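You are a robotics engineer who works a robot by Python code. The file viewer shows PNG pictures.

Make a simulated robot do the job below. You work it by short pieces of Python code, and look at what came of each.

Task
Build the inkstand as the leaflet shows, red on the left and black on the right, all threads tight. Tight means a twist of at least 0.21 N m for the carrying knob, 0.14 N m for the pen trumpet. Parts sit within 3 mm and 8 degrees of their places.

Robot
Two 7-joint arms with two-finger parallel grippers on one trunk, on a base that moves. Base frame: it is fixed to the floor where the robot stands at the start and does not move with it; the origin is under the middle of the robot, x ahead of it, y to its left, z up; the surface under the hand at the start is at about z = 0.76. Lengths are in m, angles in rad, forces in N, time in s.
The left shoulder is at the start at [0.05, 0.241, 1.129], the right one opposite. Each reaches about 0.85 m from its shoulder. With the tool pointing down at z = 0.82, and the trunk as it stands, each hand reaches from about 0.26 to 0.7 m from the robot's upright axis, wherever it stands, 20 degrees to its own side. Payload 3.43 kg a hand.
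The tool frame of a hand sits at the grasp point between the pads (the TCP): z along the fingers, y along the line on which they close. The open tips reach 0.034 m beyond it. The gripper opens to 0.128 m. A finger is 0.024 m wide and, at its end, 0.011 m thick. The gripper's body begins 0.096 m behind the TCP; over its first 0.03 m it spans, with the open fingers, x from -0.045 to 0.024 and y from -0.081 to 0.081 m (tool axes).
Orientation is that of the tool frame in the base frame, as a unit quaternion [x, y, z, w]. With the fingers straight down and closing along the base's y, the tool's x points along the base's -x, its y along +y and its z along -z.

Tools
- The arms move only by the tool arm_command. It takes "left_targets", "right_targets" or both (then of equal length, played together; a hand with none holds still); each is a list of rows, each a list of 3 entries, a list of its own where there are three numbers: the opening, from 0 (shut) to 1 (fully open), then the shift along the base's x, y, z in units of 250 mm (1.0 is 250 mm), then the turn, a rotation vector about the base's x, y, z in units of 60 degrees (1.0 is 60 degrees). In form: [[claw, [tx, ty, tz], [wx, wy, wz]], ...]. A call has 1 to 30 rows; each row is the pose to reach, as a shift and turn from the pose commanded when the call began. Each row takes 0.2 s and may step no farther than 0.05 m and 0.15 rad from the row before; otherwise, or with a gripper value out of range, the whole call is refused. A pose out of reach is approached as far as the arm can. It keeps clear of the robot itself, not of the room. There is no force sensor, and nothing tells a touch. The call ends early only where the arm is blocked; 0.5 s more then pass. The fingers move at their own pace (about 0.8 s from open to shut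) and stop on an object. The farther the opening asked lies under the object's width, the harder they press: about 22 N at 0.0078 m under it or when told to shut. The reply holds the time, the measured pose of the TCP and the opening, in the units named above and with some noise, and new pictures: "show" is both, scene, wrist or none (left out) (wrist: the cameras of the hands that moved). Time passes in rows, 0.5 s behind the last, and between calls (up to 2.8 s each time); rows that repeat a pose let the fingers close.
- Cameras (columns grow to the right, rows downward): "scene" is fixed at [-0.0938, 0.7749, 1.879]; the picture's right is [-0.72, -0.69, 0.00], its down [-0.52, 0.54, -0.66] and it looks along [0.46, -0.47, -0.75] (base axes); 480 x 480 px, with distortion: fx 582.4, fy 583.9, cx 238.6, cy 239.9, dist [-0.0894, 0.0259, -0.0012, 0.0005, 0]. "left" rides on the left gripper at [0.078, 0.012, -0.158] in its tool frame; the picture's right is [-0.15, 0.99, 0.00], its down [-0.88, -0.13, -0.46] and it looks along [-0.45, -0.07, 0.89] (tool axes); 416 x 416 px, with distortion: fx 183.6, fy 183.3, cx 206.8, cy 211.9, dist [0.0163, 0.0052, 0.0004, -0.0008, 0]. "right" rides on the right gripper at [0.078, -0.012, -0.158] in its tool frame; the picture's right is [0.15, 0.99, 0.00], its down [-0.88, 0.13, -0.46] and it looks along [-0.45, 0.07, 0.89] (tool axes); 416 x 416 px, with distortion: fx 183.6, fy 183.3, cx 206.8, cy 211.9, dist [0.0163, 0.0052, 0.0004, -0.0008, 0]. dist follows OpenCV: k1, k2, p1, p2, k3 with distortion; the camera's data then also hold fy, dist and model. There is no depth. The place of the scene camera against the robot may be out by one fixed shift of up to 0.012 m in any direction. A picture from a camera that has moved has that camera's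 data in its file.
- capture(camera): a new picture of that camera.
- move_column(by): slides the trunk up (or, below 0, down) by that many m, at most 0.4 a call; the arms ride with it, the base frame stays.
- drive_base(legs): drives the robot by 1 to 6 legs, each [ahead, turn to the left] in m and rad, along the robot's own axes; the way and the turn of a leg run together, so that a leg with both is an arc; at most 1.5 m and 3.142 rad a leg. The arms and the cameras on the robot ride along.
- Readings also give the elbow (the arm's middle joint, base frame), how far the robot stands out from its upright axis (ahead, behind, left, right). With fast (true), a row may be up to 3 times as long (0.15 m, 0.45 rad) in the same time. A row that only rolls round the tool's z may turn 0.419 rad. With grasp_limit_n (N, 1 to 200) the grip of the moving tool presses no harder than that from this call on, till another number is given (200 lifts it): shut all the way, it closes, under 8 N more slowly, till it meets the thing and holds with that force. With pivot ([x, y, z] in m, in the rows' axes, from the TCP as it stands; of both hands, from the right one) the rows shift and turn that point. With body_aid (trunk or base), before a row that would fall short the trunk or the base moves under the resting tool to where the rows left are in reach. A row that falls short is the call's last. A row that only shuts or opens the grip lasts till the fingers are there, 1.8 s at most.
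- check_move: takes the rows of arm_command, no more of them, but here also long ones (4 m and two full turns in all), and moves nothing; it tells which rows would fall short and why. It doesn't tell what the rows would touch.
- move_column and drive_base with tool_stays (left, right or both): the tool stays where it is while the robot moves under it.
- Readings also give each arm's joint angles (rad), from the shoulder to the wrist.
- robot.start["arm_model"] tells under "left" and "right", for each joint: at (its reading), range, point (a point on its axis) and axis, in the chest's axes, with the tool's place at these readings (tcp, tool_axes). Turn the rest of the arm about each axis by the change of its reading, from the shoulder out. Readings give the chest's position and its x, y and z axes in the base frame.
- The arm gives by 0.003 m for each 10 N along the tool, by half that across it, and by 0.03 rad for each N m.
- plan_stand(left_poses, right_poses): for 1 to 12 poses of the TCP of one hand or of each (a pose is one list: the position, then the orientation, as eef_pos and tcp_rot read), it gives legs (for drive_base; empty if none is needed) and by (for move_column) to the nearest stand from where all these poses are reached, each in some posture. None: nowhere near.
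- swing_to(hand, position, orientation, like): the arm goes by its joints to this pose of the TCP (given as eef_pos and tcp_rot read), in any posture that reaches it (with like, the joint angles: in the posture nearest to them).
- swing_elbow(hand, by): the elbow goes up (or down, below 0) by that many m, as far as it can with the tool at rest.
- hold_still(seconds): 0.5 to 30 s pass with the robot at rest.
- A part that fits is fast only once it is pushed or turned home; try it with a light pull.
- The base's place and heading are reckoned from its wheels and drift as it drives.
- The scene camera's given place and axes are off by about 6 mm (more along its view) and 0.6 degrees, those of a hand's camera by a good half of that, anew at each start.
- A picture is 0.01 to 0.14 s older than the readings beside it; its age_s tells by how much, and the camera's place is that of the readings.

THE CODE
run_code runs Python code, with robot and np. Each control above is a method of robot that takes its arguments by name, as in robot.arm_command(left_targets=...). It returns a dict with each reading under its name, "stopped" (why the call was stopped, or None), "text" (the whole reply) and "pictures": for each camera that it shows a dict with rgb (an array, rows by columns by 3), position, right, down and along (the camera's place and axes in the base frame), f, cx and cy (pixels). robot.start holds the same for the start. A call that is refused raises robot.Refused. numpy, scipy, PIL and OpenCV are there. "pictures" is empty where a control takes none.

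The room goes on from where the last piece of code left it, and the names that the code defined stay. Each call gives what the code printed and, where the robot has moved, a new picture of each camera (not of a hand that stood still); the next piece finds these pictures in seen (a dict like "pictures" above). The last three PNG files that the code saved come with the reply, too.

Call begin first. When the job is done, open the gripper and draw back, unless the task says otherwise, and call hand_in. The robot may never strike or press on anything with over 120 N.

Request:
begin()

```text
The code runs in /workdir/runs/start0.
time: 0.0
left_eef_pos: [0.3358, 0.2858, 1.0028]
left_tcp_rot: [-0.001, 1.0, -0.001, 0.0]
left_finger_gap: 0.1282
left_joint angles: [-0.347, 2.15, 0.555, 2.213, -1.049, 1.361, -2.295]
left_elbow: [0.1267, 0.4965, 1.289]
right_eef_pos: [0.3692, -0.0489, 1.0417]
right_tcp_rot: [0.0, 1.0, 0.0, 0.0]
right_finger_gap: 0.1282
right_joint angles: [1.695, 0.349, -1.216, 1.84, -1.342, 1.916, -1.59]
right_elbow: [0.346, -0.329, 1.1743]
trunk travel left (down, up): [-0.3, 0.101]
robot x, y, heading: [-0.0014, -0.0038, 0.003]
stands out: [0.417, 0.28, 0.568, 0.391]
chest position: [0.0008, 0.0006, 1.1284]
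chest axes: [[1.0, 0.0, 0.0], [0.0, 1.0, 0.0], [0.0, 0.0, 1.0]]
at 0 s; pictures: scene, right, left
```

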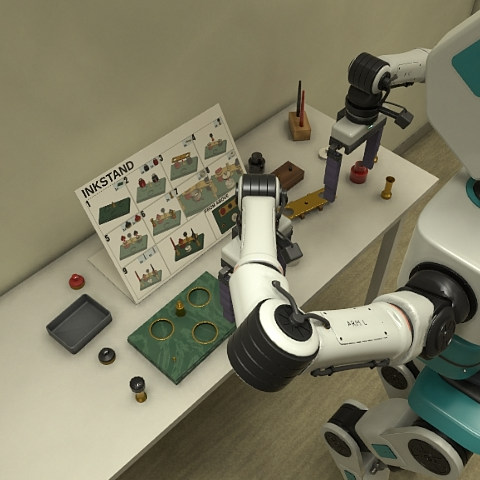

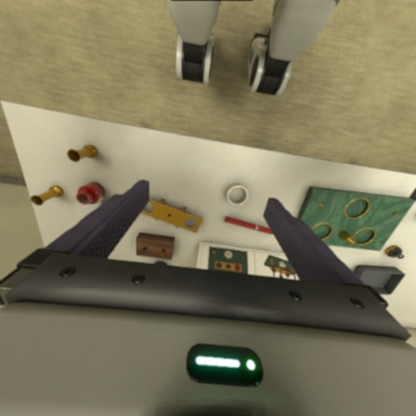

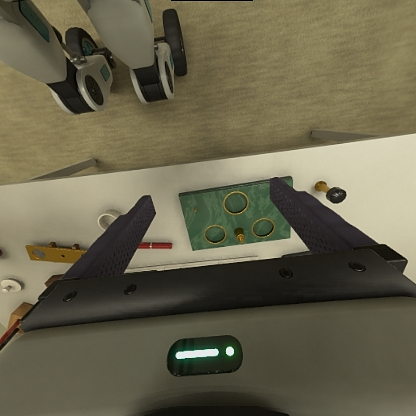

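```python
import numpy as np, cv2
from PIL import Image
s=robot.start
print({k:v for k,v in s.items() if k not in('pictures','text')})
for k,p in s['pictures'].items():
    print(k,{a:b for a,b in p.items() if a!='rgb'})
im=s['pictures']['scene']['rgb']
Image.fromarray(im[90:320,60:290]).resize((1150,1150),Image.LANCZOS).save('a.png')
Image.fromarray(im).resize((1200,1200),Image.LANCZOS).save('b.png')
```

```text
{'stopped': None, 'time': 0.0, 'left_eef_pos': [0.3358, 0.2858, 1.0028], 'left_tcp_rot': [-0.001, 1.0, -0.001, 0.0], 'left_finger_gap': 0.1282, 'left_joint angles': [-0.347, 2.15, 0.555, 2.213, -1.049, 1.361, -2.295], 'left_elbow': [0.1267, 0.4965, 1.289], 'right_eef_pos': [0.3692, -0.0489, 1.0417], 'right_tcp_rot': [0.0, 1.0, 0.0, 0.0], 'right_finger_gap': 0.1282, 'right_joint angles': [1.695, 0.349, -1.216, 1.84, -1.342, 1.916, -1.59], 'right_elbow': [0.346, -0.329, 1.1743], 'trunk travel left (down, up)': [-0.3, 0.101], 'robot x, y, heading': [-0.0014, -0.0038, 0.003], 'stands out': [0.417, 0.28, 0.568, 0.391], 'chest position': [0.0008, 0.0006, 1.1284], 'chest axes': [[1.0, 0.0, 0.0], [0.0, 1.0, 0.0], [0.0, 0.0, 1.0]], 'arm_model': {'left': {'at': [-0.34819, 2.15042, 0.55501, 2.21273, -1.04964, 1.36048, -2.29546], 'range': [[-1.15192, 2.96706], [-0.40143, 2.56563], [-2.56563, 2.56563], [0.03491, 2.51327], [-2.86234, 2.86234], [-2.00713, 2.00713], [-3.00197, 3.00197]], 'point': [[0.05, 0.1767, 0.0], [0.05, 0.2411, 0.0], [0.0674, 0.319, 0.0479], [0.1269, 0.4947, 0.1621], [0.2035, 0.4344, 0.1518], [0.3358, 0.285, 0.1093], [0.3358, 0.285, 0.0543]], 'axis': [[0.0, -1.0, 0.0], [0.94, 0.0, -0.3412], [-0.1869, -0.8366, -0.5149], [0.2527, 0.4656, -0.8482], [-0.6484, 0.7321, 0.2086], [0.7486, 0.663, 0.0], [0.0, 0.0001, 1.0]], 'slides': [False, False, False, False, False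, False, False], 'tcp': [0.3358, 0.285, -0.1267], 'tool_axes': [[-1.0, -0.0002, 0.0], [-0.0002, 1.0, -0.0001], [0.0, -0.0001, -1.0]]}, 'right': {'at': [1.69454, 0.34837, -1.21719, 1.83888, -1.34163, 1.91602, -1.58912], 'range': [[-1.15192, 2.96706], [-0.40143, 2.56563], [-2.56563, 2.56563], [0.03491, 2.51327], [-2.86234, 2.86234], [-2.00713, 2.00713], [-3.00197, 3.00197]], 'point': [[0.05, -0.1768, 0.0], [0.05, -0.2412, 0.0], [0.1367, -0.2729, 0.0108], [0.3447, -0.3293, 0.0436], [0.3658, -0.2409, 0.0804], [0.3695, -0.049, 0.1496], [0.3695, -0.049, 0.0946]], 'axis': [[0.0, -1.0, 0.0], [0.1235, 0.0, -0.9923], [0.9327, -0.3413, 0.1161], [-0.2332, -0.3255, 0.9163], [0.018, 0.9407, 0.3388], [-0.9998, 0.0191, 0.0002], [-0.0002, 0.0004, -1.0]], 'slides': [False, False, False, False, False, False, False], 'tcp': [0.3695, -0.0489, -0.0864], 'tool_axes': [[-1.0, 0.0007, 0.0002], [0.0007, 1.0, 0.0004], [-0.0002, 0.0004, -1.0]]}}}
scene {'position': array([-0.0938,  0.7749,  1.879 ]), 'right': array([-0.7212, -0.6927,  0.    ]), 'down': array([-0.5217,  0.5433, -0.6578]), 'along': array([ 0.4556, -0.4744, -0.7532]), 'f': 582.4, 'cx': 238.6, 'cy': 239.9, 'fy': 583.9, 'dist': array([-0.0894,  0.0259, -0.0012,  0.0005,  0.    ]), 'model': 'radial', 'age_s': 0.039}
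right {'position': array([ 0.2922, -0.0602,  1.1999]), 'right': array([-1.467e-01,  9.892e-01,  8.000e-04]), 'down': array([0.8804, 0.1302, 0.456 ]), 'along': array([ 0.451 ,  0.0675, -0.89  ]), 'f': 183.6, 'cx': 206.8, 'cy': 211.9, 'fy': 183.3, 'dist': array([ 0.0163,  0.0052,  0.0004, -0.0008,  0.    ]), 'model': 'radial', 'age_s': 0.049}
left {'position': array([0.2581, 0.2962, 1.1616]), 'right': array([1.475e-01, 9.891e-01, 3.000e-04]), 'down': array([ 0.8797, -0.1313,  0.4569]), 'along': array([ 0.452 , -0.0671, -0.8895]), 'f': 183.6, 'cx': 206.8, 'cy': 211.9, 'fy': 183.3, 'dist': array([ 0.0163,  0.0052,  0.0004, -0.0008,  0.    ]), 'model': 'radial', 'age_s': 0.041}
at 0 s; pictures: a.png, b.png
```

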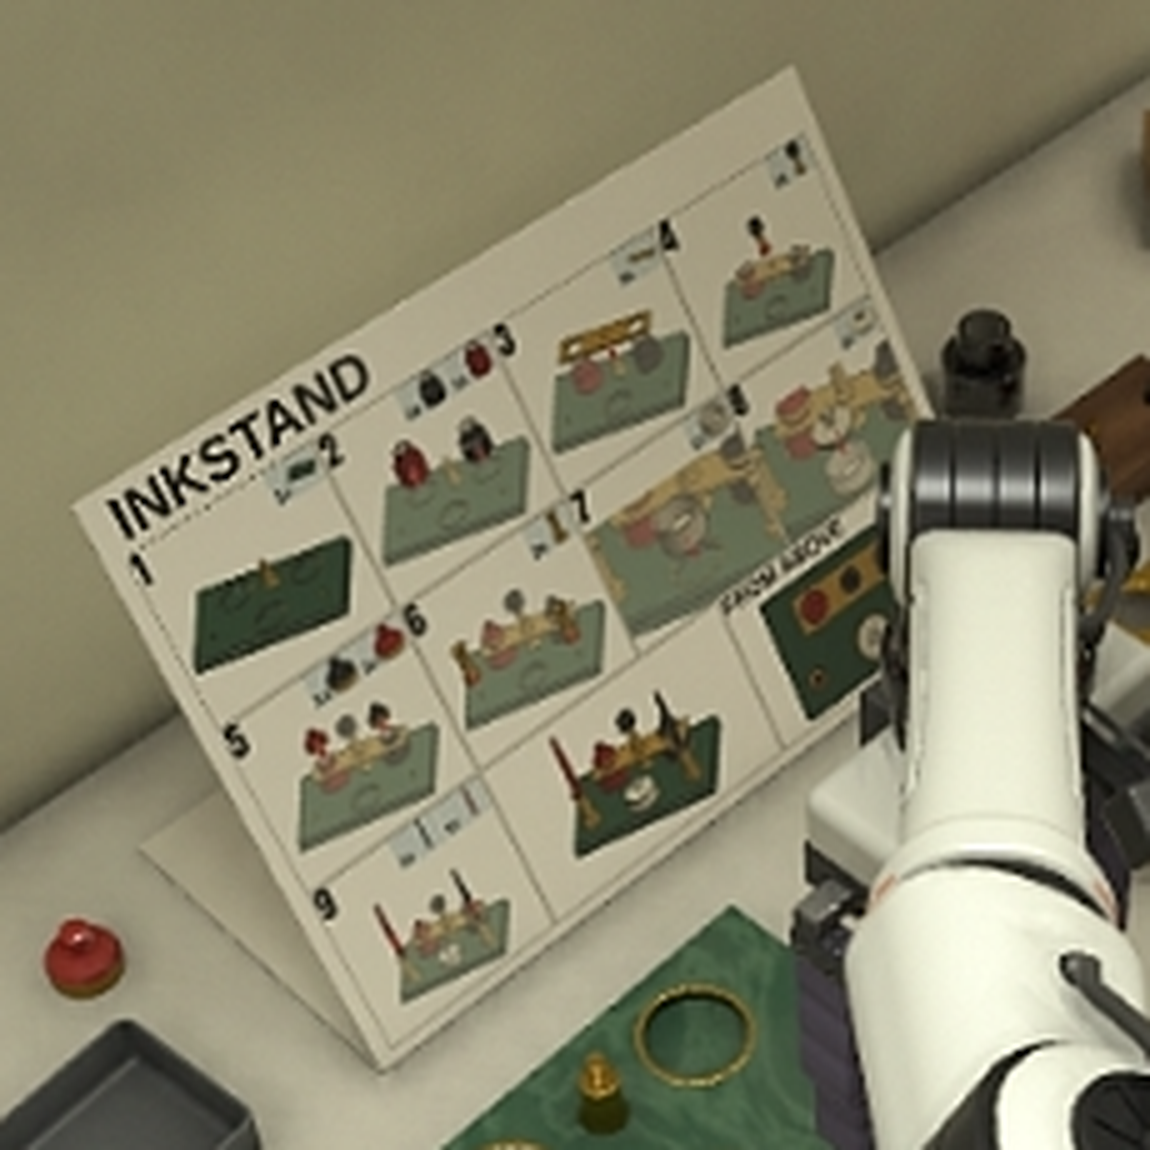

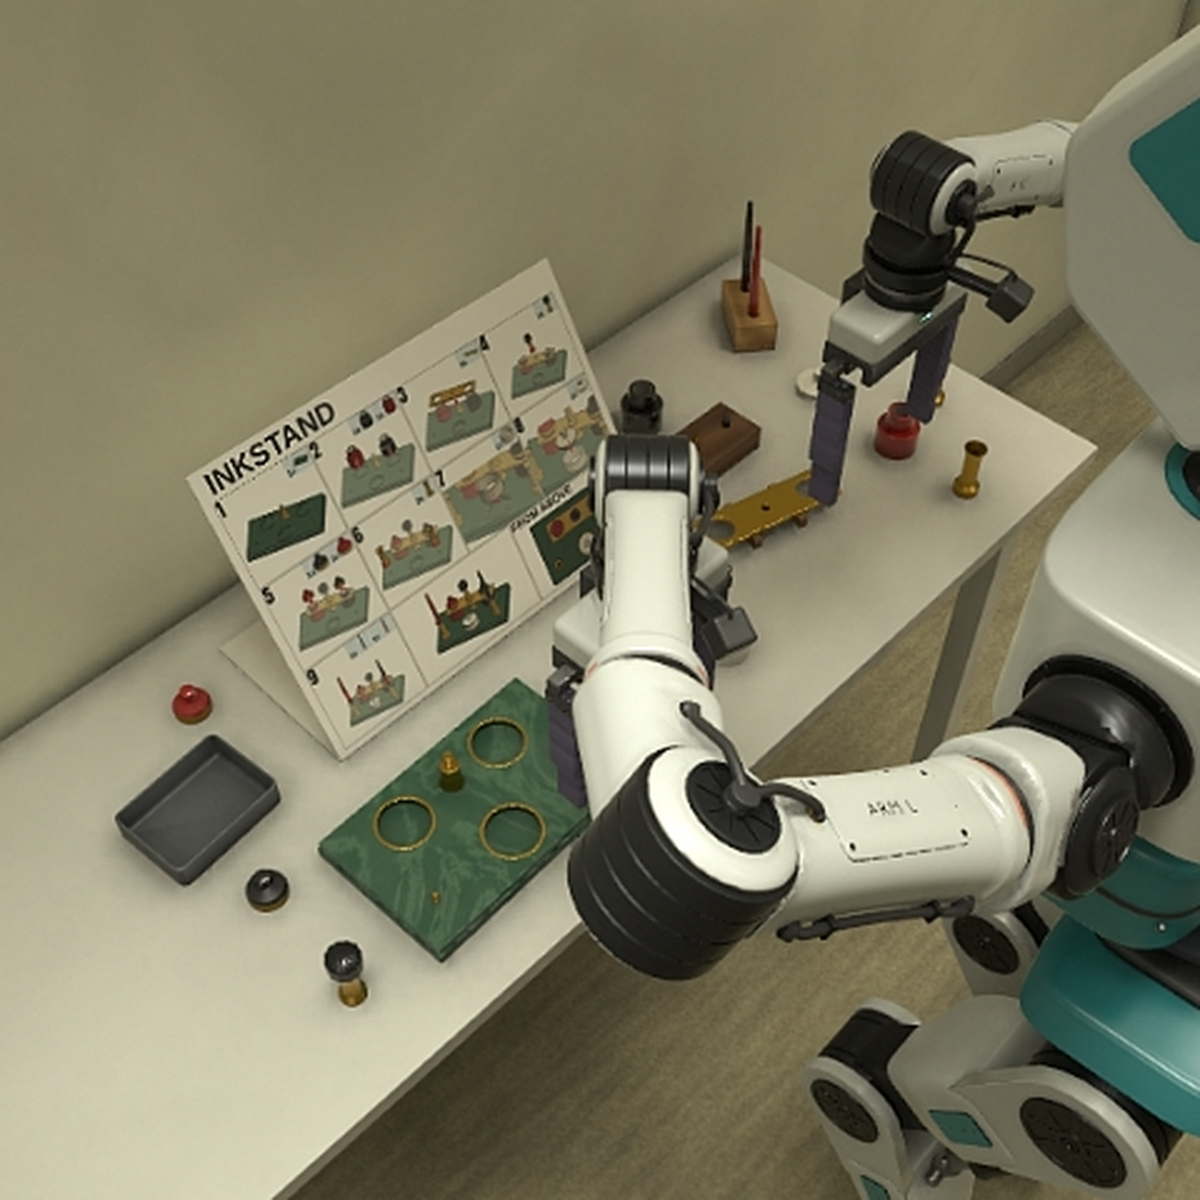

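```python
from scipy.spatial.transform import Rotation as Rot
import time
np.set_printoptions(precision=4,suppress=True)
def Kd(p):
    return np.array([[p['f'],0,p['cx']],[0,p.get('fy',p['f']),p['cy']],[0,0,1]]),np.array(p['dist'],float)
def Rc(p): return np.stack([p['right'],p['down'],p['along']],1)
def ray(p,uv):
    K,d=Kd(p)
    x=cv2.undistortPoints(np.array(uv,float).reshape(-1,1,2),K,d).reshape(-1,2)
    v=np.c_[x,np.ones(len(x))]@Rc(p).T
    return v/np.linalg.norm(v,axis=1)[:,None]
def onz(p,uv,z):
    v=ray(p,uv); o=np.array(p['position'])
    r=o+v*((z-o[2])/v[:,2])[:,None]
    return r[0] if np.ndim(uv)==1 else r
def proj(p,X):
    K,d=Kd(p)
    Xc=(np.array(X,float).reshape(-1,3)-p['position'])@Rc(p)
    r=cv2.projectPoints(Xc,np.zeros(3),np.zeros(3),K,d)[0].reshape(-1,2)
    return r[0] if np.ndim(X)==1 else r
def tri(obs):
    A=np.zeros((3,3));b=np.zeros(3)
    for p,uv in obs:
        v=ray(p,uv)[0];M=np.eye(3)-np.outer(v,v);A+=M;b+=M@p['position']
    X=np.linalg.solve(A,b)
    return X,[np.round(proj(p,X)-np.array(uv),1) for p,uv in obs]
S0=s['pictures']['scene'];L0=s['pictures']['left'];R0=s['pictures']['right']
pts={'base c1':(320,848),'base c2':(441,955),'base c3':(516,680),'leaf bl':(342,760),'redlid':(192,712),'blacklid':(267,897),'knob':(352,995),'tray':(197,820),
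'blackwell':(642,420),'yoke':(765,520),'redwell':(897,445),'trump1':(965,488),'trump2':(935,398),'whitelid':(812,385),'penblock':(750,335),'box':(720,455),'tablecorner':(1097,443),'tc2':(752,253),'edge':(275,1198)}
for k,v in pts.items(): print(k,onz(S0,np.array(v)/2.5-0.3,0.76))
for k,v in {'ring':(237,195),'pen1':(225,220),'pen2':(272,231),'t1':(90,151),'t2':(55,191),'red':(93,193),'yoke':(170,214)}.items(): print(k,onz(R0,v,0.76))
Image.fromarray(R0['rgb'][::-1,::-1]).resize((1248,1248),Image.LANCZOS).save('a.png')
Image.fromarray(L0['rgb'][::-1,::-1]).resize((1248,1248),Image.LANCZOS).save('b.png')
```

```text
base c1 [0.5588 0.4531 0.76  ]
base c2 [0.4031 0.4485 0.76  ]
base c3 [0.5691 0.199  0.76  ]
leaf bl [0.6184 0.378  0.76  ]
redlid [0.7661 0.4434 0.76  ]
blacklid [0.5535 0.5173 0.76  ]
knob [0.4291 0.5252 0.76  ]
tray [0.6624 0.5131 0.76  ]
blackwell [ 0.7357 -0.1628  0.76  ]
yoke [ 0.5324 -0.1371  0.76  ]
redwell [ 0.4999 -0.3323  0.76  ]
trump1 [ 0.4046 -0.3284  0.76  ]
trump2 [ 0.5154 -0.4292  0.76  ]
whitelid [ 0.6333 -0.3467  0.76  ]
penblock [ 0.7454 -0.3675  0.76  ]
box [ 0.6333 -0.1805  0.76  ]
tablecorner [ 0.3367 -0.4957  0.76  ]
tc2 [ 0.8516 -0.4991  0.76  ]
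edge [0.3421 0.6761 0.76  ]
ring [0.4554 0.0428 0.76  ]
pen1 [0.5326 0.0264 0.76  ]
pen2 [0.5484 0.1653 0.76  ]
t1 [ 0.3994 -0.3129  0.76  ]
t2 [ 0.5123 -0.4117  0.76  ]
red [ 0.5039 -0.3201  0.76  ]
yoke [ 0.536  -0.1244  0.76  ]
at 0 s; pictures: a.png, b.png
```

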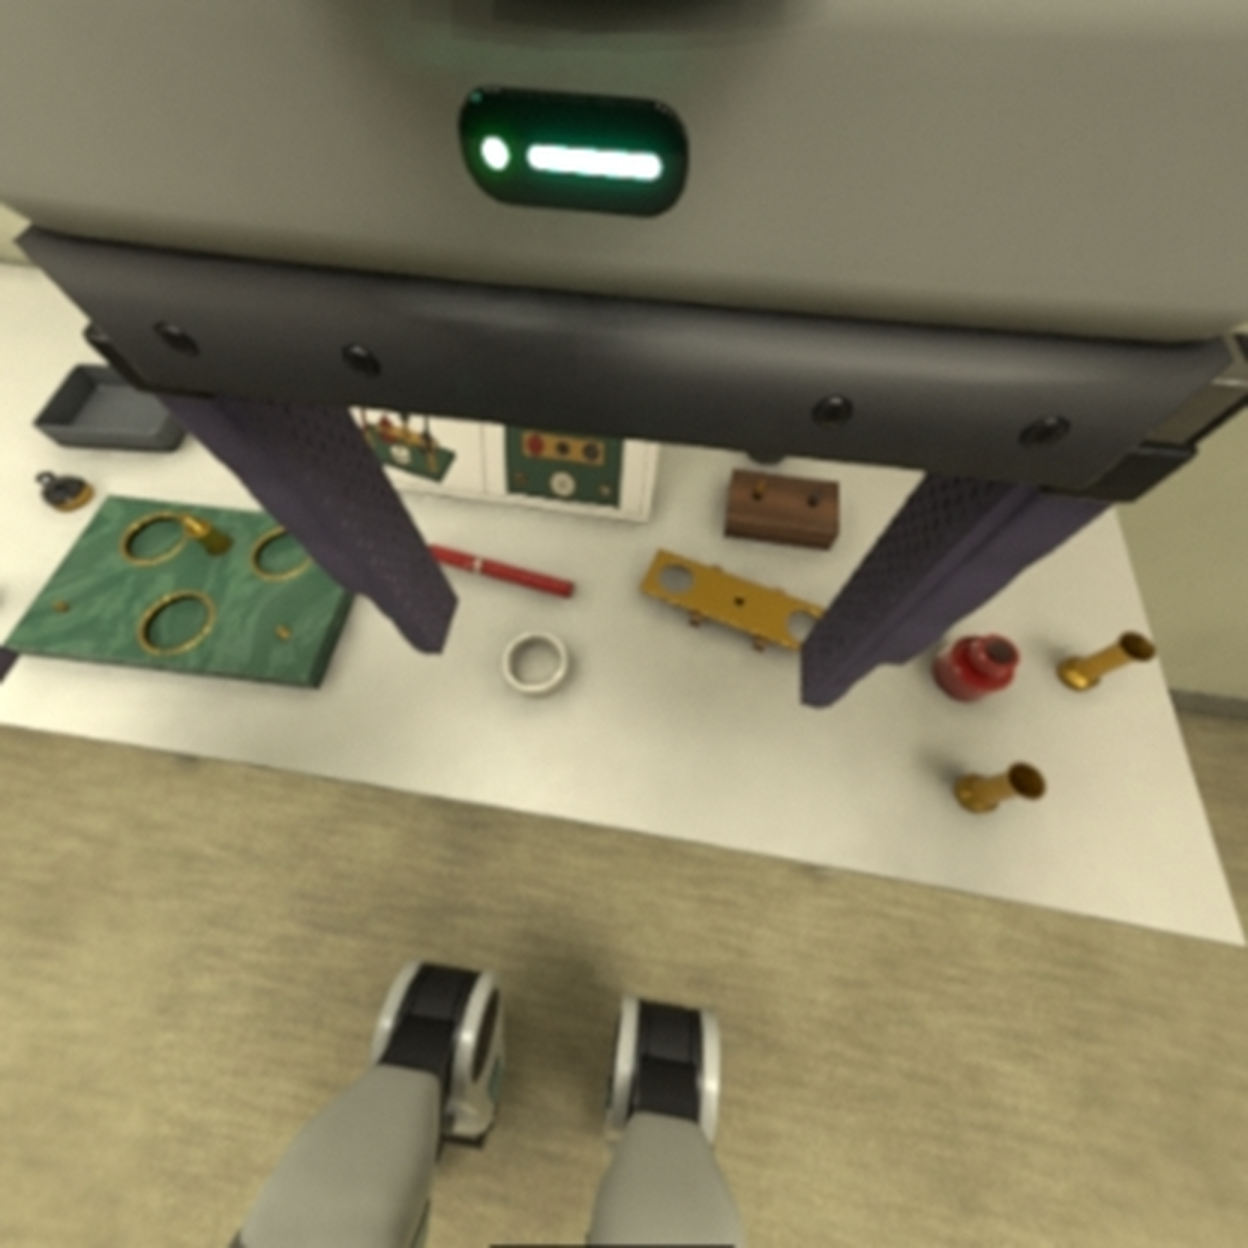

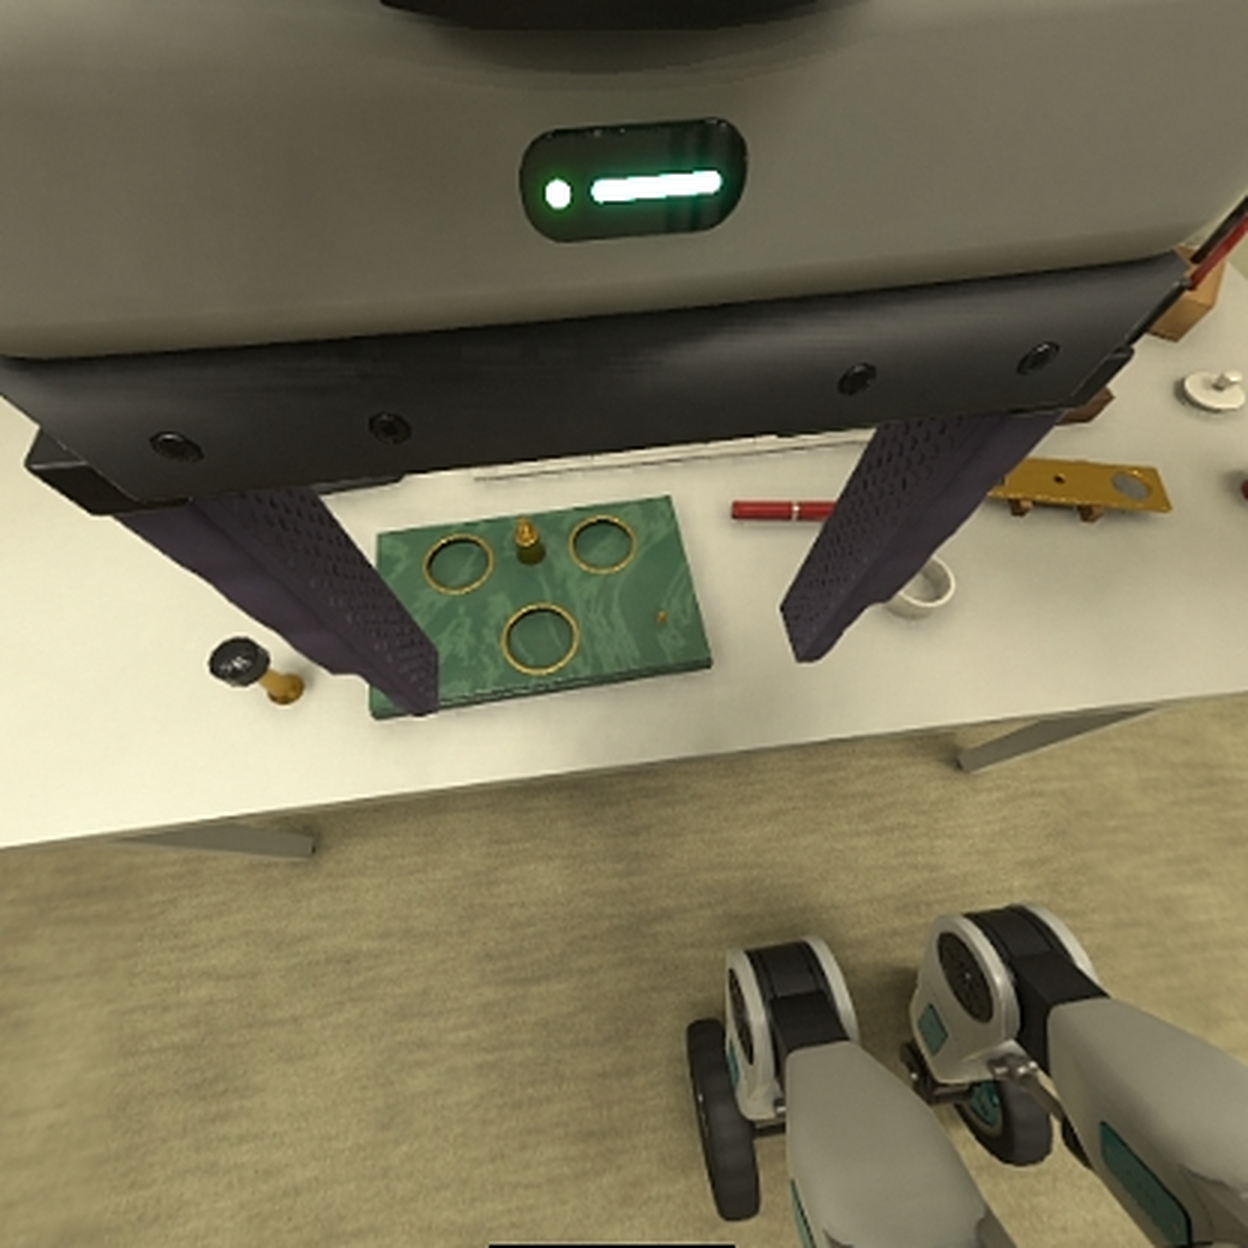

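```python
def ony(p,uv,y):
    v=ray(p,uv)[0]; o=np.array(p['position']); return o+v*((y-o[1])/v[1])
print(ony(S0,np.array((188,478))/2.5-.3,0.378))
print('br',onz(R0,(415-(648/3-.33),415-(520/3-.33)),0.76))
print(ony(S0,np.array((547,258))/2.5-.3,-0.04))
print('back',onz(S0,np.array((220,650))/2.5-.3,0.76))
DOWN=Rot.from_quat([0,1,0,0])
def RZ(deg): return Rot.from_euler('z',deg,degrees=True)
def RY(deg): return Rot.from_euler('y',deg,degrees=True)
def RX(deg): return Rot.from_euler('x',deg,degrees=True)
last=s
CMD={h:dict(p=np.array(s[h+'_eef_pos']),R=Rot.from_quat(s[h+'_tcp_rot']),g=1.0) for h in('left','right')}
def meas(h,r=None):
    r=r or last
    return np.array(r[h+'_eef_pos']),Rot.from_quat(r[h+'_tcp_rot'])
def sync(h):
    CMD[h]['p'],CMD[h]['R']=meas(h)
def rows_for(h,poses):
    c=CMD[h]
    return [[float(g),list(map(float,(np.array(p)-c['p'])/0.25)),list(map(float,(R*c['R'].inv()).as_rotvec()/(np.pi/3)))] for p,R,g in poses]
def interp(p0,R0_,p1,R1,g,step,rstep):
    rv=(R1*R0_.inv()).as_rotvec()
    n=int(max(1,np.ceil(np.linalg.norm(p1-p0)/step-1e-9),np.ceil(np.linalg.norm(rv)/rstep-1e-9)))
    return [(p0+(p1-p0)*i/n,Rot.from_rotvec(rv*i/n)*R0_,g) for i in range(1,n+1)]
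def play(h,poses,show=None,**kw):
    global last
    for i in range(0,len(poses),30):
        ch=poses[i:i+30]
        a={h+'_targets':rows_for(h,ch)}
        if show and i+30>=len(poses): a['show']=show
        last=robot.arm_command(**a,**kw)
        CMD[h]=dict(p=np.array(ch[-1][0]),R=ch[-1][1],g=ch[-1][2])
        if last['stopped']:
            print('STOPPED',last['stopped']); print(last['text']); sync(h); return False
    return True
def rep(h):
    p,R=meas(h); c=CMD[h]
    print(h,'p',p,'err mm',np.round((p-c['p'])*1000,1),'rot err deg',np.round(np.degrees((R*c['R'].inv()).as_rotvec()),2),'gap',last[h+'_finger_gap'],'q',last[h+'_joint angles'],'t',last['time'])
def plan(h,p=None,R=None,g=None,d=None,step=0.04,rstep=0.14):
    c=CMD[h]
    p=c['p'] if p is None else np.array(p,float)
    if d is not None: p=p+np.array(d,float)
    R=c['R'] if R is None else R
    g=c['g'] if g is None else g
    return interp(c['p'],c['R'],p,R,g,step,rstep)
def go(h,p=None,R=None,g=None,d=None,step=0.04,rstep=0.14,hold=0,quiet=False,**kw):
    ps=plan(h,p,R,g,d,step,rstep); ps+= [ps[-1]]*hold
    ok=play(h,ps,**kw)
    if not quiet: rep(h)
    return ok
def chk(h,poses):
    r=robot.check_move(**{h+'_targets':rows_for(h,poses)})
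    print(r['text']); return r
def cap(c):
    global last
    r=robot.capture(camera=c); 
    if 'left_eef_pos' in r: last=r
    p=r['pictures'][c]; p['r']={k:v for k,v in r.items() if k!='pictures'}
    return p
def save(p,name,box=None,sc=3,flip=False):
    im=p['rgb'] if isinstance(p,dict) else p
    if box is not None: im=im[box[1]:box[3],box[0]:box[2]]
    if flip: im=im[::-1,::-1]
    Image.fromarray(np.ascontiguousarray(im)).resize((int(im.shape[1]*sc),int(im.shape[0]*sc)),Image.BICUBIC).save(name)
r=robot.capture(camera='left'); print(r.keys()); print(r['text'])
```

```text
[0.7685 0.378  1.0245]
br [ 0.6167 -0.0339  0.76  ]
[ 0.7566 -0.04    1.0361]
back [0.809 0.378 0.76 ]
dict_keys(['stopped', 'text', 'taken', 'pictures'])
taken
at 0 s; pictures: none, as the robot has not moved
```

```python
def cap(c):
    r=robot.capture(camera=c); return r['pictures'][c]
ps=plan('left',[0.55,0.2,1.0],RY(-55)*DOWN)
chk('left',ps)
```

```text
every row is in reach
at 0 s; pictures: scene
```

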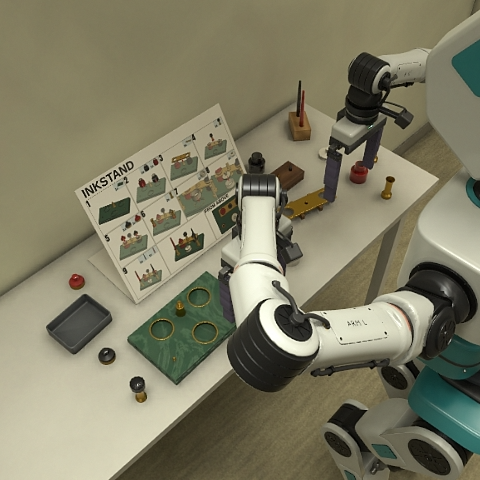

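```python
print((RY(-55)*DOWN).as_matrix())
go('left',[0.55,0.2,1.0],RY(-55)*DOWN)
p=cap('left'); save(p,'a.png',flip=True); print(last['text'])
```

```text
[[-0.5736  0.      0.8192]
 [ 0.      1.      0.    ]
 [-0.8192  0.     -0.5736]]
left p [0.5499 0.1999 0.9991] err mm [-0.1 -0.1 -0.9] rot err deg [ 0.41 -0.03  0.21] gap 0.1282 q [-0.84, 2.428, 0.745, 2.21, -2.417, 0.991, -1.302] t 2.0
time: 2.0
left_eef_pos: [0.5499, 0.1999, 0.9991]
left_tcp_rot: [0.0, 0.887, 0.004, 0.462]
left_finger_gap: 0.1282
left_joint angles: [-0.84, 2.428, 0.745, 2.21, -2.417, 0.991, -1.302]
left_elbow: [0.2409, 0.4327, 1.2793]
right_eef_pos: [0.369, -0.0488, 1.0418]
right_tcp_rot: [0.0, 1.0, 0.0, 0.0]
right_finger_gap: 0.1282
right_joint angles: [1.695, 0.347, -1.216, 1.838, -1.34, 1.916, -1.588]
right_elbow: [0.346, -0.329, 1.1743]
left joints allow a turn about the tool's z of: [1.745, -4.538]
trunk travel left (down, up): [-0.3, 0.101]
robot x, y, heading: [-0.0014, -0.0038, 0.003]
stands out: [0.585, 0.28, 0.506, 0.391]
chest position: [0.0007, 0.0007, 1.1281]
chest axes: [[1.0, 0.0, 0.0001], [0.0, 1.0, -0.0001], [-0.0001, 0.0001, 1.0]]
at 2 s; pictures: scene, left, a.png
```

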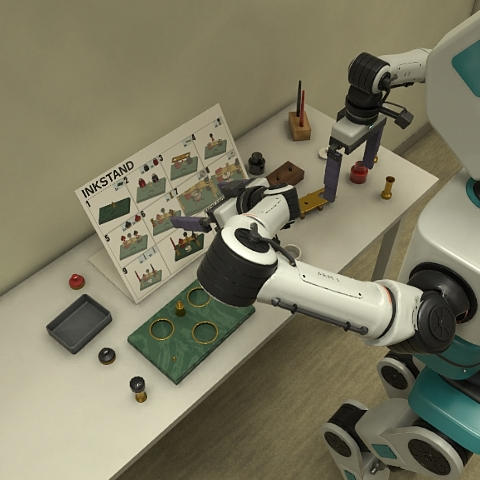

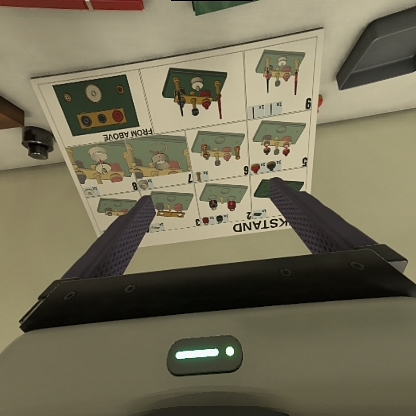

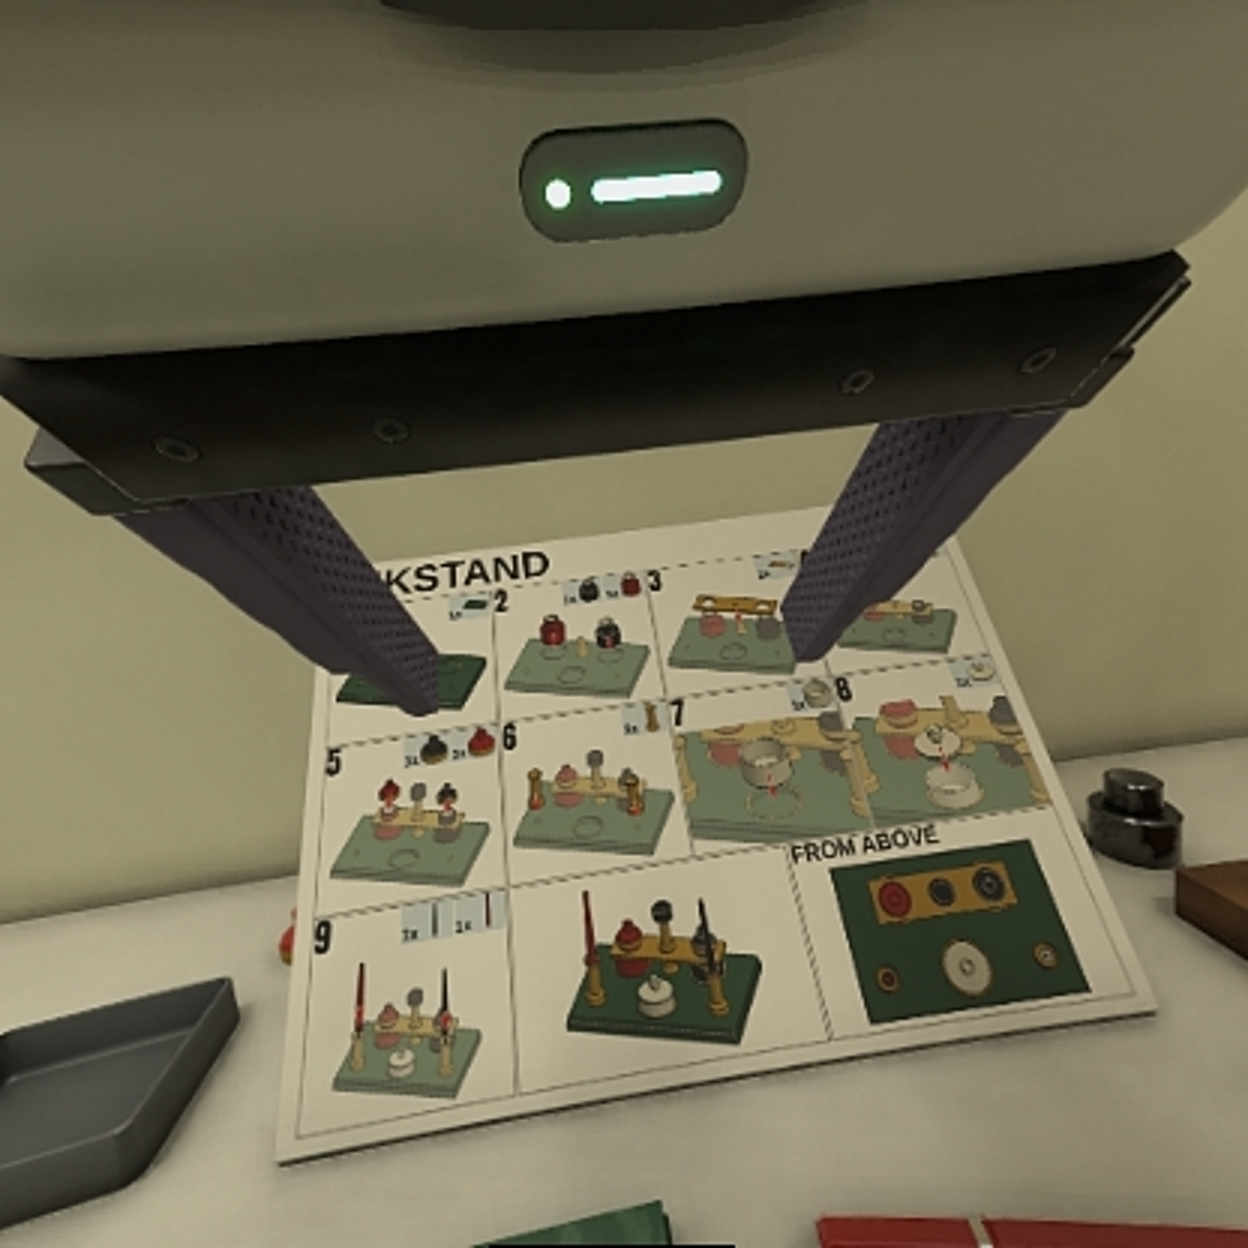

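```python
def rect(p,O,U,V,w,h,ppm):
    u,v=np.meshgrid(np.arange(int(w*ppm))/ppm,np.arange(int(h*ppm))/ppm)
    X=np.array(O)+u[...,None]*np.array(U)+v[...,None]*np.array(V)
    uv=proj(p,X.reshape(-1,3)).reshape(u.shape+(2,)).astype(np.float32)
    return cv2.remap(p['rgb'],uv[...,0],uv[...,1],cv2.INTER_CUBIC)
LV=np.array([-0.485,0,-0.875])
go('left',[0.67,0.26,1.04],RY(-58)*DOWN); pa=cap('left')
go('left',[0.67,0.08,1.04]); pb=cap('left')
go('left',[0.625,0.08,0.96]); pc=cap('left')
save(rect(pa,[0.765,0.39,1.03],[0,-1,0],LV,0.28,0.24,4500),'a.png',sc=1)
save(rect(pb,[0.765,0.22,1.03],[0,-1,0],LV,0.28,0.24,4500),'b.png',sc=1)
save(rect(pc,np.array([0.765,0.29,1.03])+LV*0.1,[0,-1,0],LV,0.34,0.22,4000),'c.png',sc=1)
```

```text
left p [0.6694 0.2584 1.0398] err mm [-0.6 -1.6 -0.2] rot err deg [ 0.   -0.05 -0.  ] gap 0.1282 q [-0.869, 2.45, 0.698, 1.752, -2.269, 0.648, -1.604] t 3.5
left p [0.6687 0.1566 1.0388] err mm [-1.3 76.6 -1.2] rot err deg [ 0.14 -0.15  0.21] gap 0.1282 q [-1.162, 2.56, 1.136, 1.719, -2.313, 0.988, -1.649] t 4.6
left p [0.6335 0.1569 0.9768] err mm [ 8.5 76.9 16.8] rot err deg [-0.04 -0.41 -0.16] gap 0.1282 q [-1.175, 2.553, 0.983, 1.876, -2.51, 0.998, -1.388] t 5.4
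at 5 s; pictures: scene, left, a.png, b.png, c.png
```

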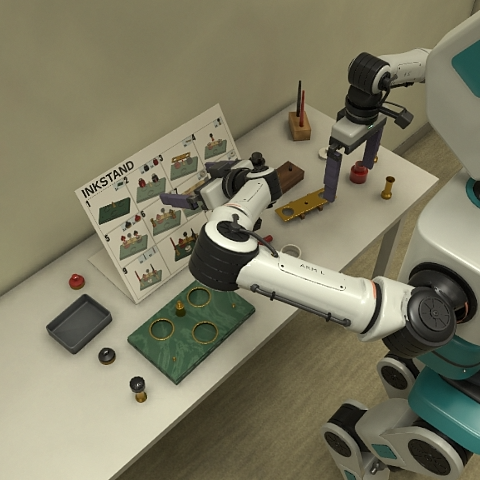

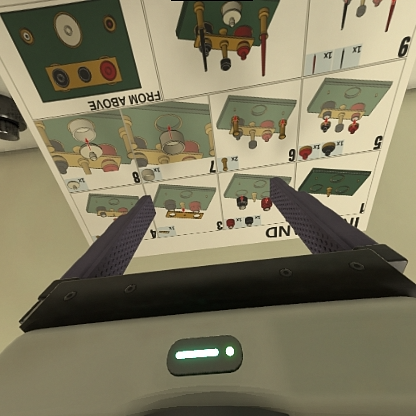

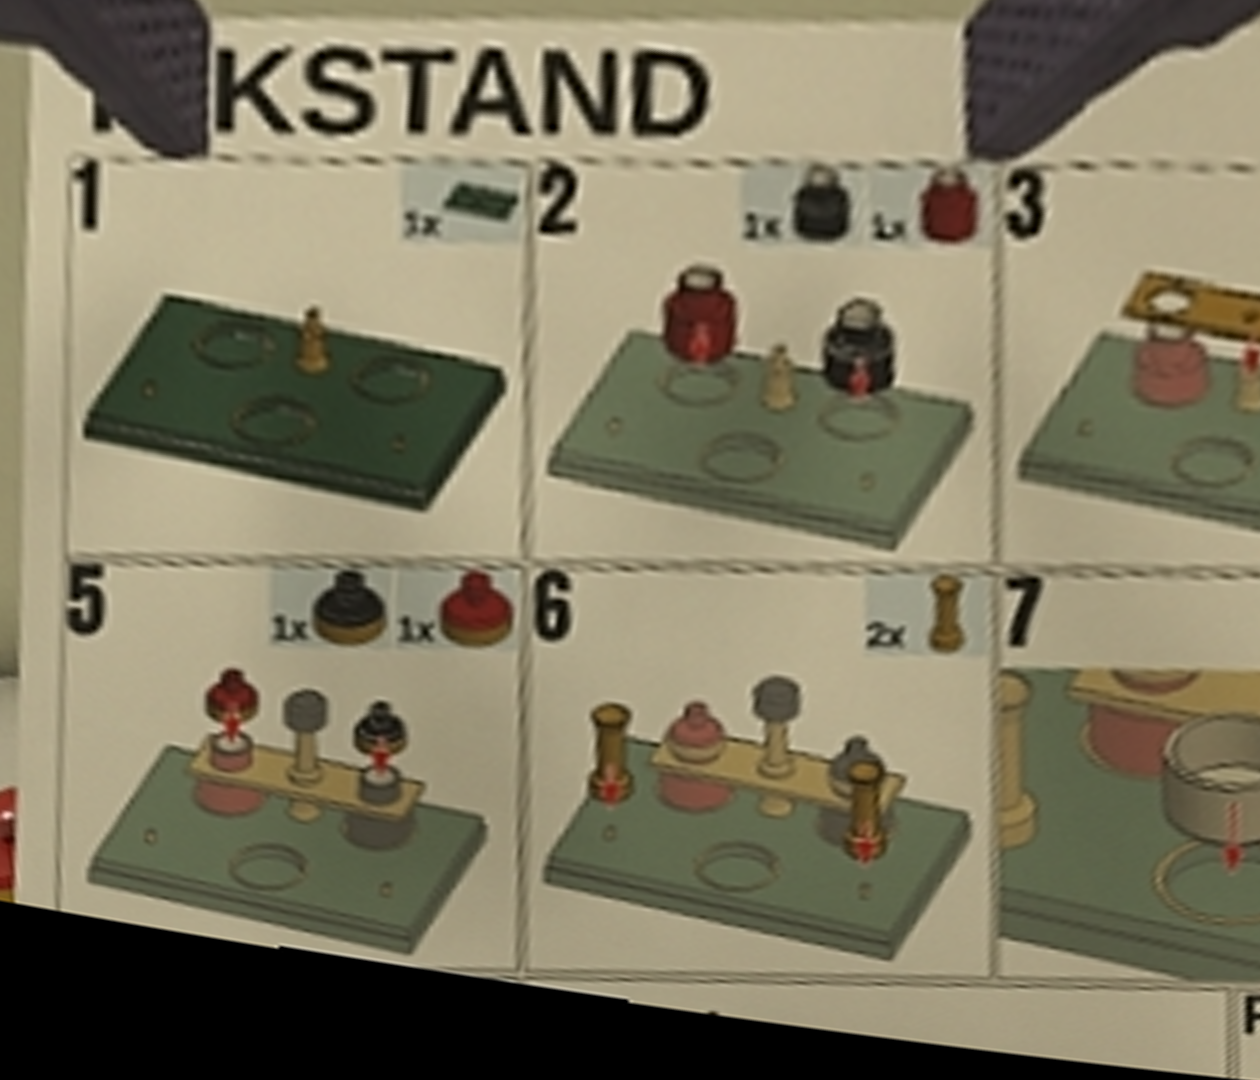

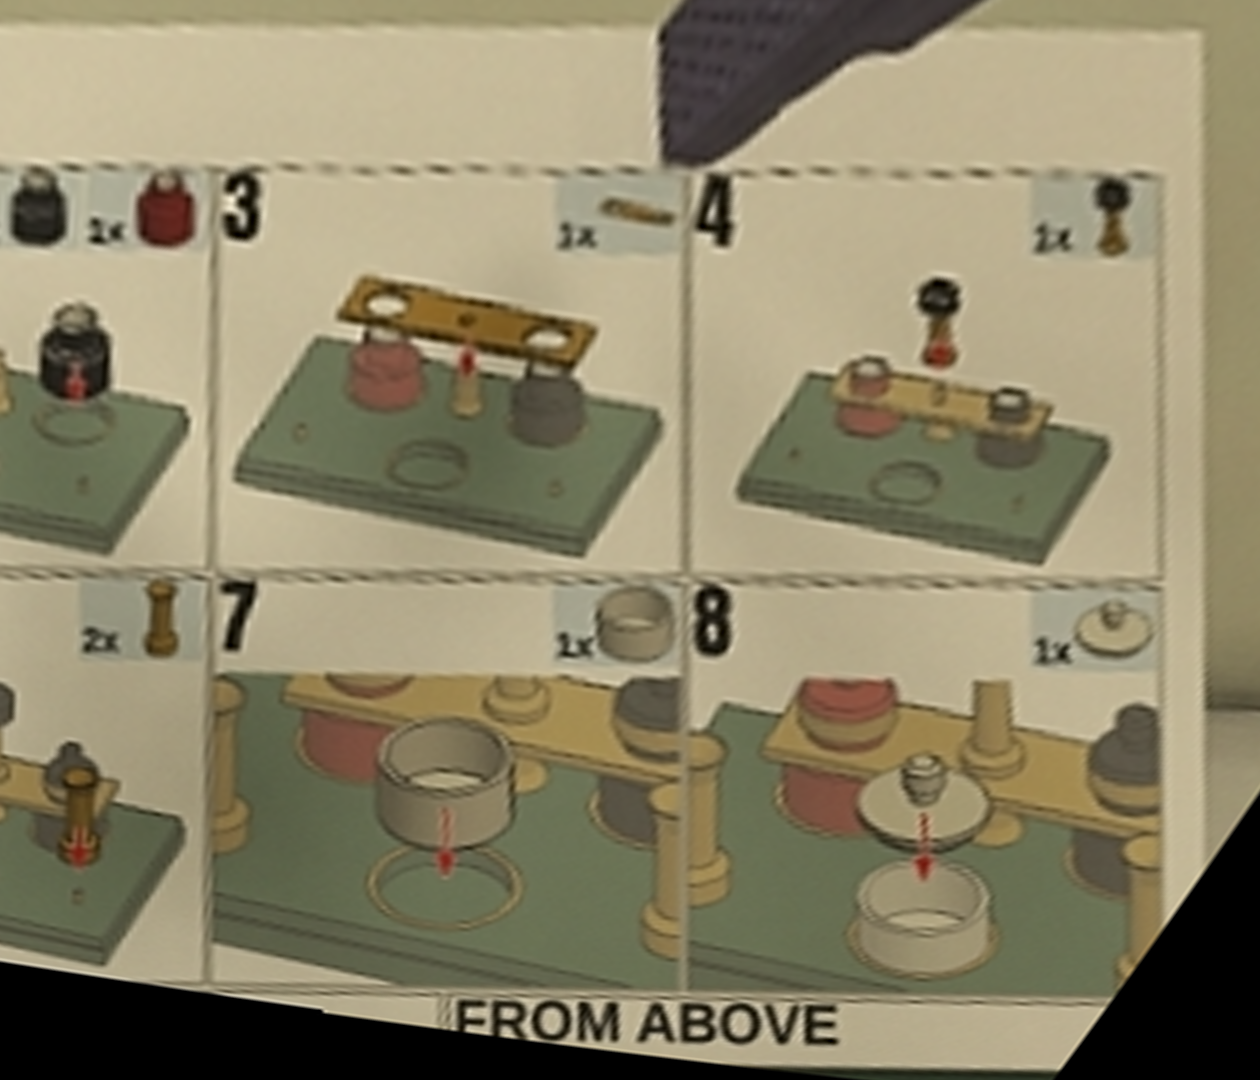

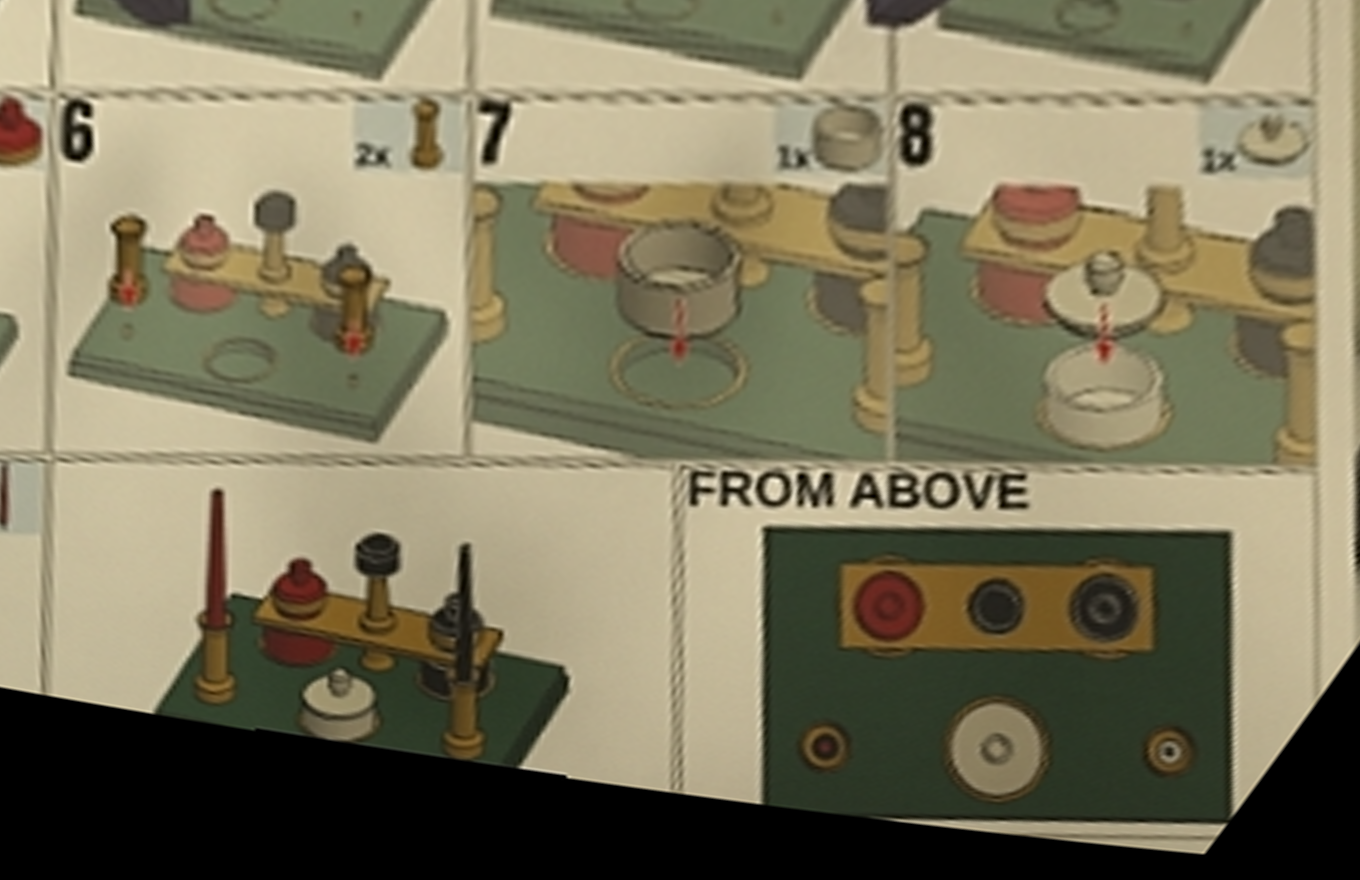

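```python
print(last['text']); print(last.keys())
save(rect(p,np.array([0.765,0.39,1.03])+LV*0.18,[0,-1,0],LV,0.28,0.13,4500),'a.png',sc=1)
```

```text
time: 5.4
left_eef_pos: [0.6335, 0.1569, 0.9768]
left_tcp_rot: [0.001, 0.873, -0.001, 0.488]
left_finger_gap: 0.1282
left_joint angles: [-1.175, 2.553, 0.983, 1.876, -2.51, 0.998, -1.388]
left_elbow: [0.2998, 0.3994, 1.221]
left hand out of reach, approached as far as the arm can: row 3 (row 3: joint 1, 2 at its end (1 is at the shoulder); short by 0.021 m and 0.0 rad)
right_eef_pos: [0.3692, -0.0488, 1.0418]
right_tcp_rot: [0.0, 1.0, 0.0, 0.0]
right_finger_gap: 0.1282
right_joint angles: [1.696, 0.347, -1.216, 1.838, -1.34, 1.916, -1.59]
right_elbow: [0.3455, -0.3298, 1.1696]
left joints allow a turn about the tool's z of: [1.571, -4.363]
trunk travel left (down, up): [-0.3, 0.101]
robot x, y, heading: [-0.0014, -0.0038, 0.003]
stands out: [0.669, 0.28, 0.469, 0.391]
chest position: [0.0002, -0.0001, 1.1287]
chest axes: [[1.0, 0.0, -0.0001], [0.0, 1.0, -0.0002], [0.0001, 0.0002, 1.0]]
dict_keys(['stopped', 'text', 'time', 'left_eef_pos', 'left_tcp_rot', 'left_finger_gap', 'left_joint angles', 'left_elbow', 'left hand out of reach, approached as far as the arm can', 'right_eef_pos', 'right_tcp_rot', 'right_finger_gap', 'right_joint angles', 'right_elbow', "left joints allow a turn about the tool's z of", 'trunk travel left (down, up)', 'robot x, y, heading', 'stands out', 'chest position', 'chest axes', 'pictures'])
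at 5 s; pictures: a.png
```

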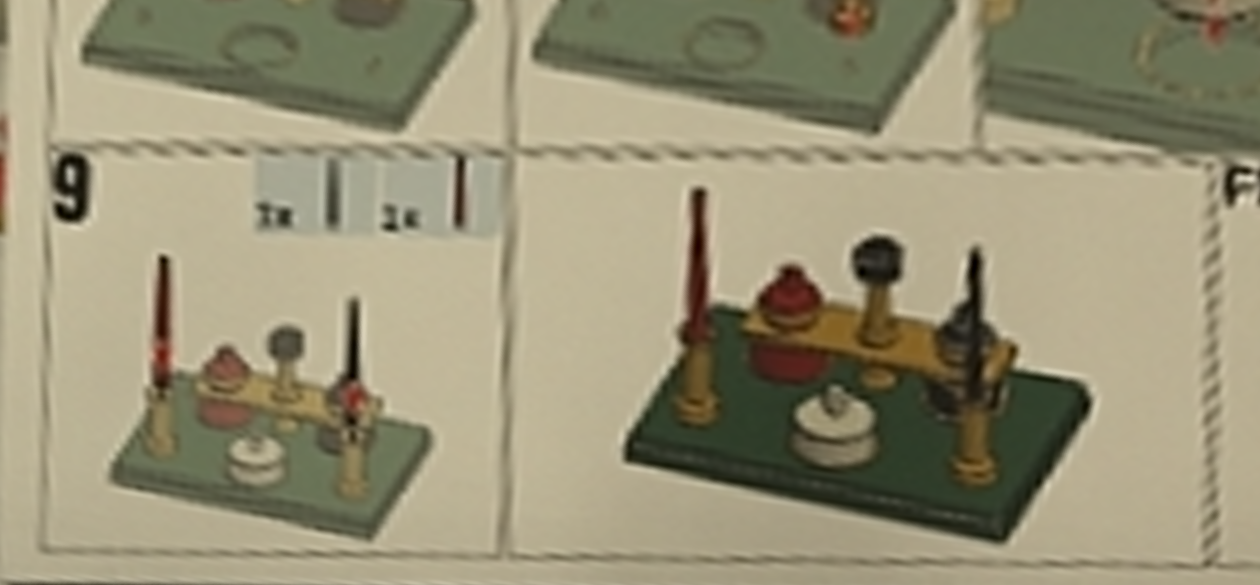

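```python
def play(h,poses,show=None,**kw):
    global last
    for i in range(0,len(poses),30):
        ch=poses[i:i+30]
        a={h+'_targets':rows_for(h,ch)}
        if show and i+30>=len(poses): a['show']=show
        last=robot.arm_command(**a,**kw)
        CMD[h]=dict(p=np.array(ch[-1][0]),R=ch[-1][1],g=ch[-1][2])
        extra=[k for k in last if k not in KNOWN]
        if extra: print('EXTRA',{k:last[k] for k in extra})
        if last['stopped'] or any('out of reach' in k for k in last):
            print('STOPPED',last['stopped']); sync(h); return False
    return True
KNOWN=set(k for k in last if 'out of reach' not in k)|{"right joints allow a turn about the tool's z of"}
sync('left')
AM=s['arm_model']
def fk(h,q,full=False):
    m=AM[h]; R=np.eye(3); t=np.zeros(3); P=[];A=[]
    for i in range(7):
        a=np.array(m['axis'][i]); a=a/np.linalg.norm(a); c=np.array(m['point'][i])
        P.append(R@c+t);A.append(R@a)
        Ri=Rot.from_rotvec(a*(q[i]-m['at'][i])).as_matrix()
        t=t+R@(c-Ri@c); R=R@Ri
    ch=np.array(last['chest position']); Cx=np.array(last['chest axes']).T
    p=ch+Cx@(R@np.array(m['tcp'])+t); Rt=Cx@R@np.array(m['tool_axes']).T
    if full: return p,Rot.from_matrix(Rt),np.array(P)@Cx.T+ch,np.array(A)@Cx.T
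    return p,Rot.from_matrix(Rt)
print(fk('left',last['left_joint angles'])[0],last['left_eef_pos'])
go('left',[0.56,0.30,1.02])
go('left',[0.52,0.325,0.93],DOWN)
p=cap('left'); save(p,'a.png',flip=True)
for i in range(4):
    r=robot.hold_still(seconds=0.5); q=cap('left'); print(r['left_eef_pos'],r['left_tcp_rot'],q['position'],q['right'],q['along'])
```

```text
[0.6341 0.1573 0.9772] [0.6335, 0.1569, 0.9768]
left p [0.5606 0.2986 1.0214] err mm [ 0.6 -1.4  1.4] rot err deg [ 0.06  0.1  -0.1 ] gap 0.1282 q [-0.759, 2.028, 0.688, 2.187, -2.445, 0.845, -1.677] t 6.8
left p [0.5212 0.3252 0.9303] err mm [1.2 0.2 0.3] rot err deg [-0.11  0.8  -0.11] gap 0.1282 q [-0.97, 2.414, 0.731, 1.456, -1.058, 1.262, -2.688] t 8.9
[0.5214, 0.3254, 0.9304] [0.0, 1.0, -0.001, -0.004] [0.4458 0.3363 1.0895] [ 0.146   0.9893 -0.0038] [ 0.4412 -0.0686 -0.8947]
[0.5214, 0.3254, 0.9305] [0.0, 1.0, -0.001, -0.004] [0.4458 0.3363 1.0895] [ 0.1458  0.9893 -0.0038] [ 0.4415 -0.0685 -0.8946]
[0.5214, 0.3254, 0.9304] [0.0, 1.0, -0.001, -0.004] [0.4458 0.3364 1.0895] [ 0.1457  0.9893 -0.0038] [ 0.4415 -0.0685 -0.8946]
[0.5214, 0.3254, 0.9304] [0.0, 1.0, -0.001, -0.004] [0.4458 0.3363 1.0895] [ 0.1457  0.9893 -0.0038] [ 0.4414 -0.0685 -0.8947]
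at 11 s; pictures: scene, left, a.png
```

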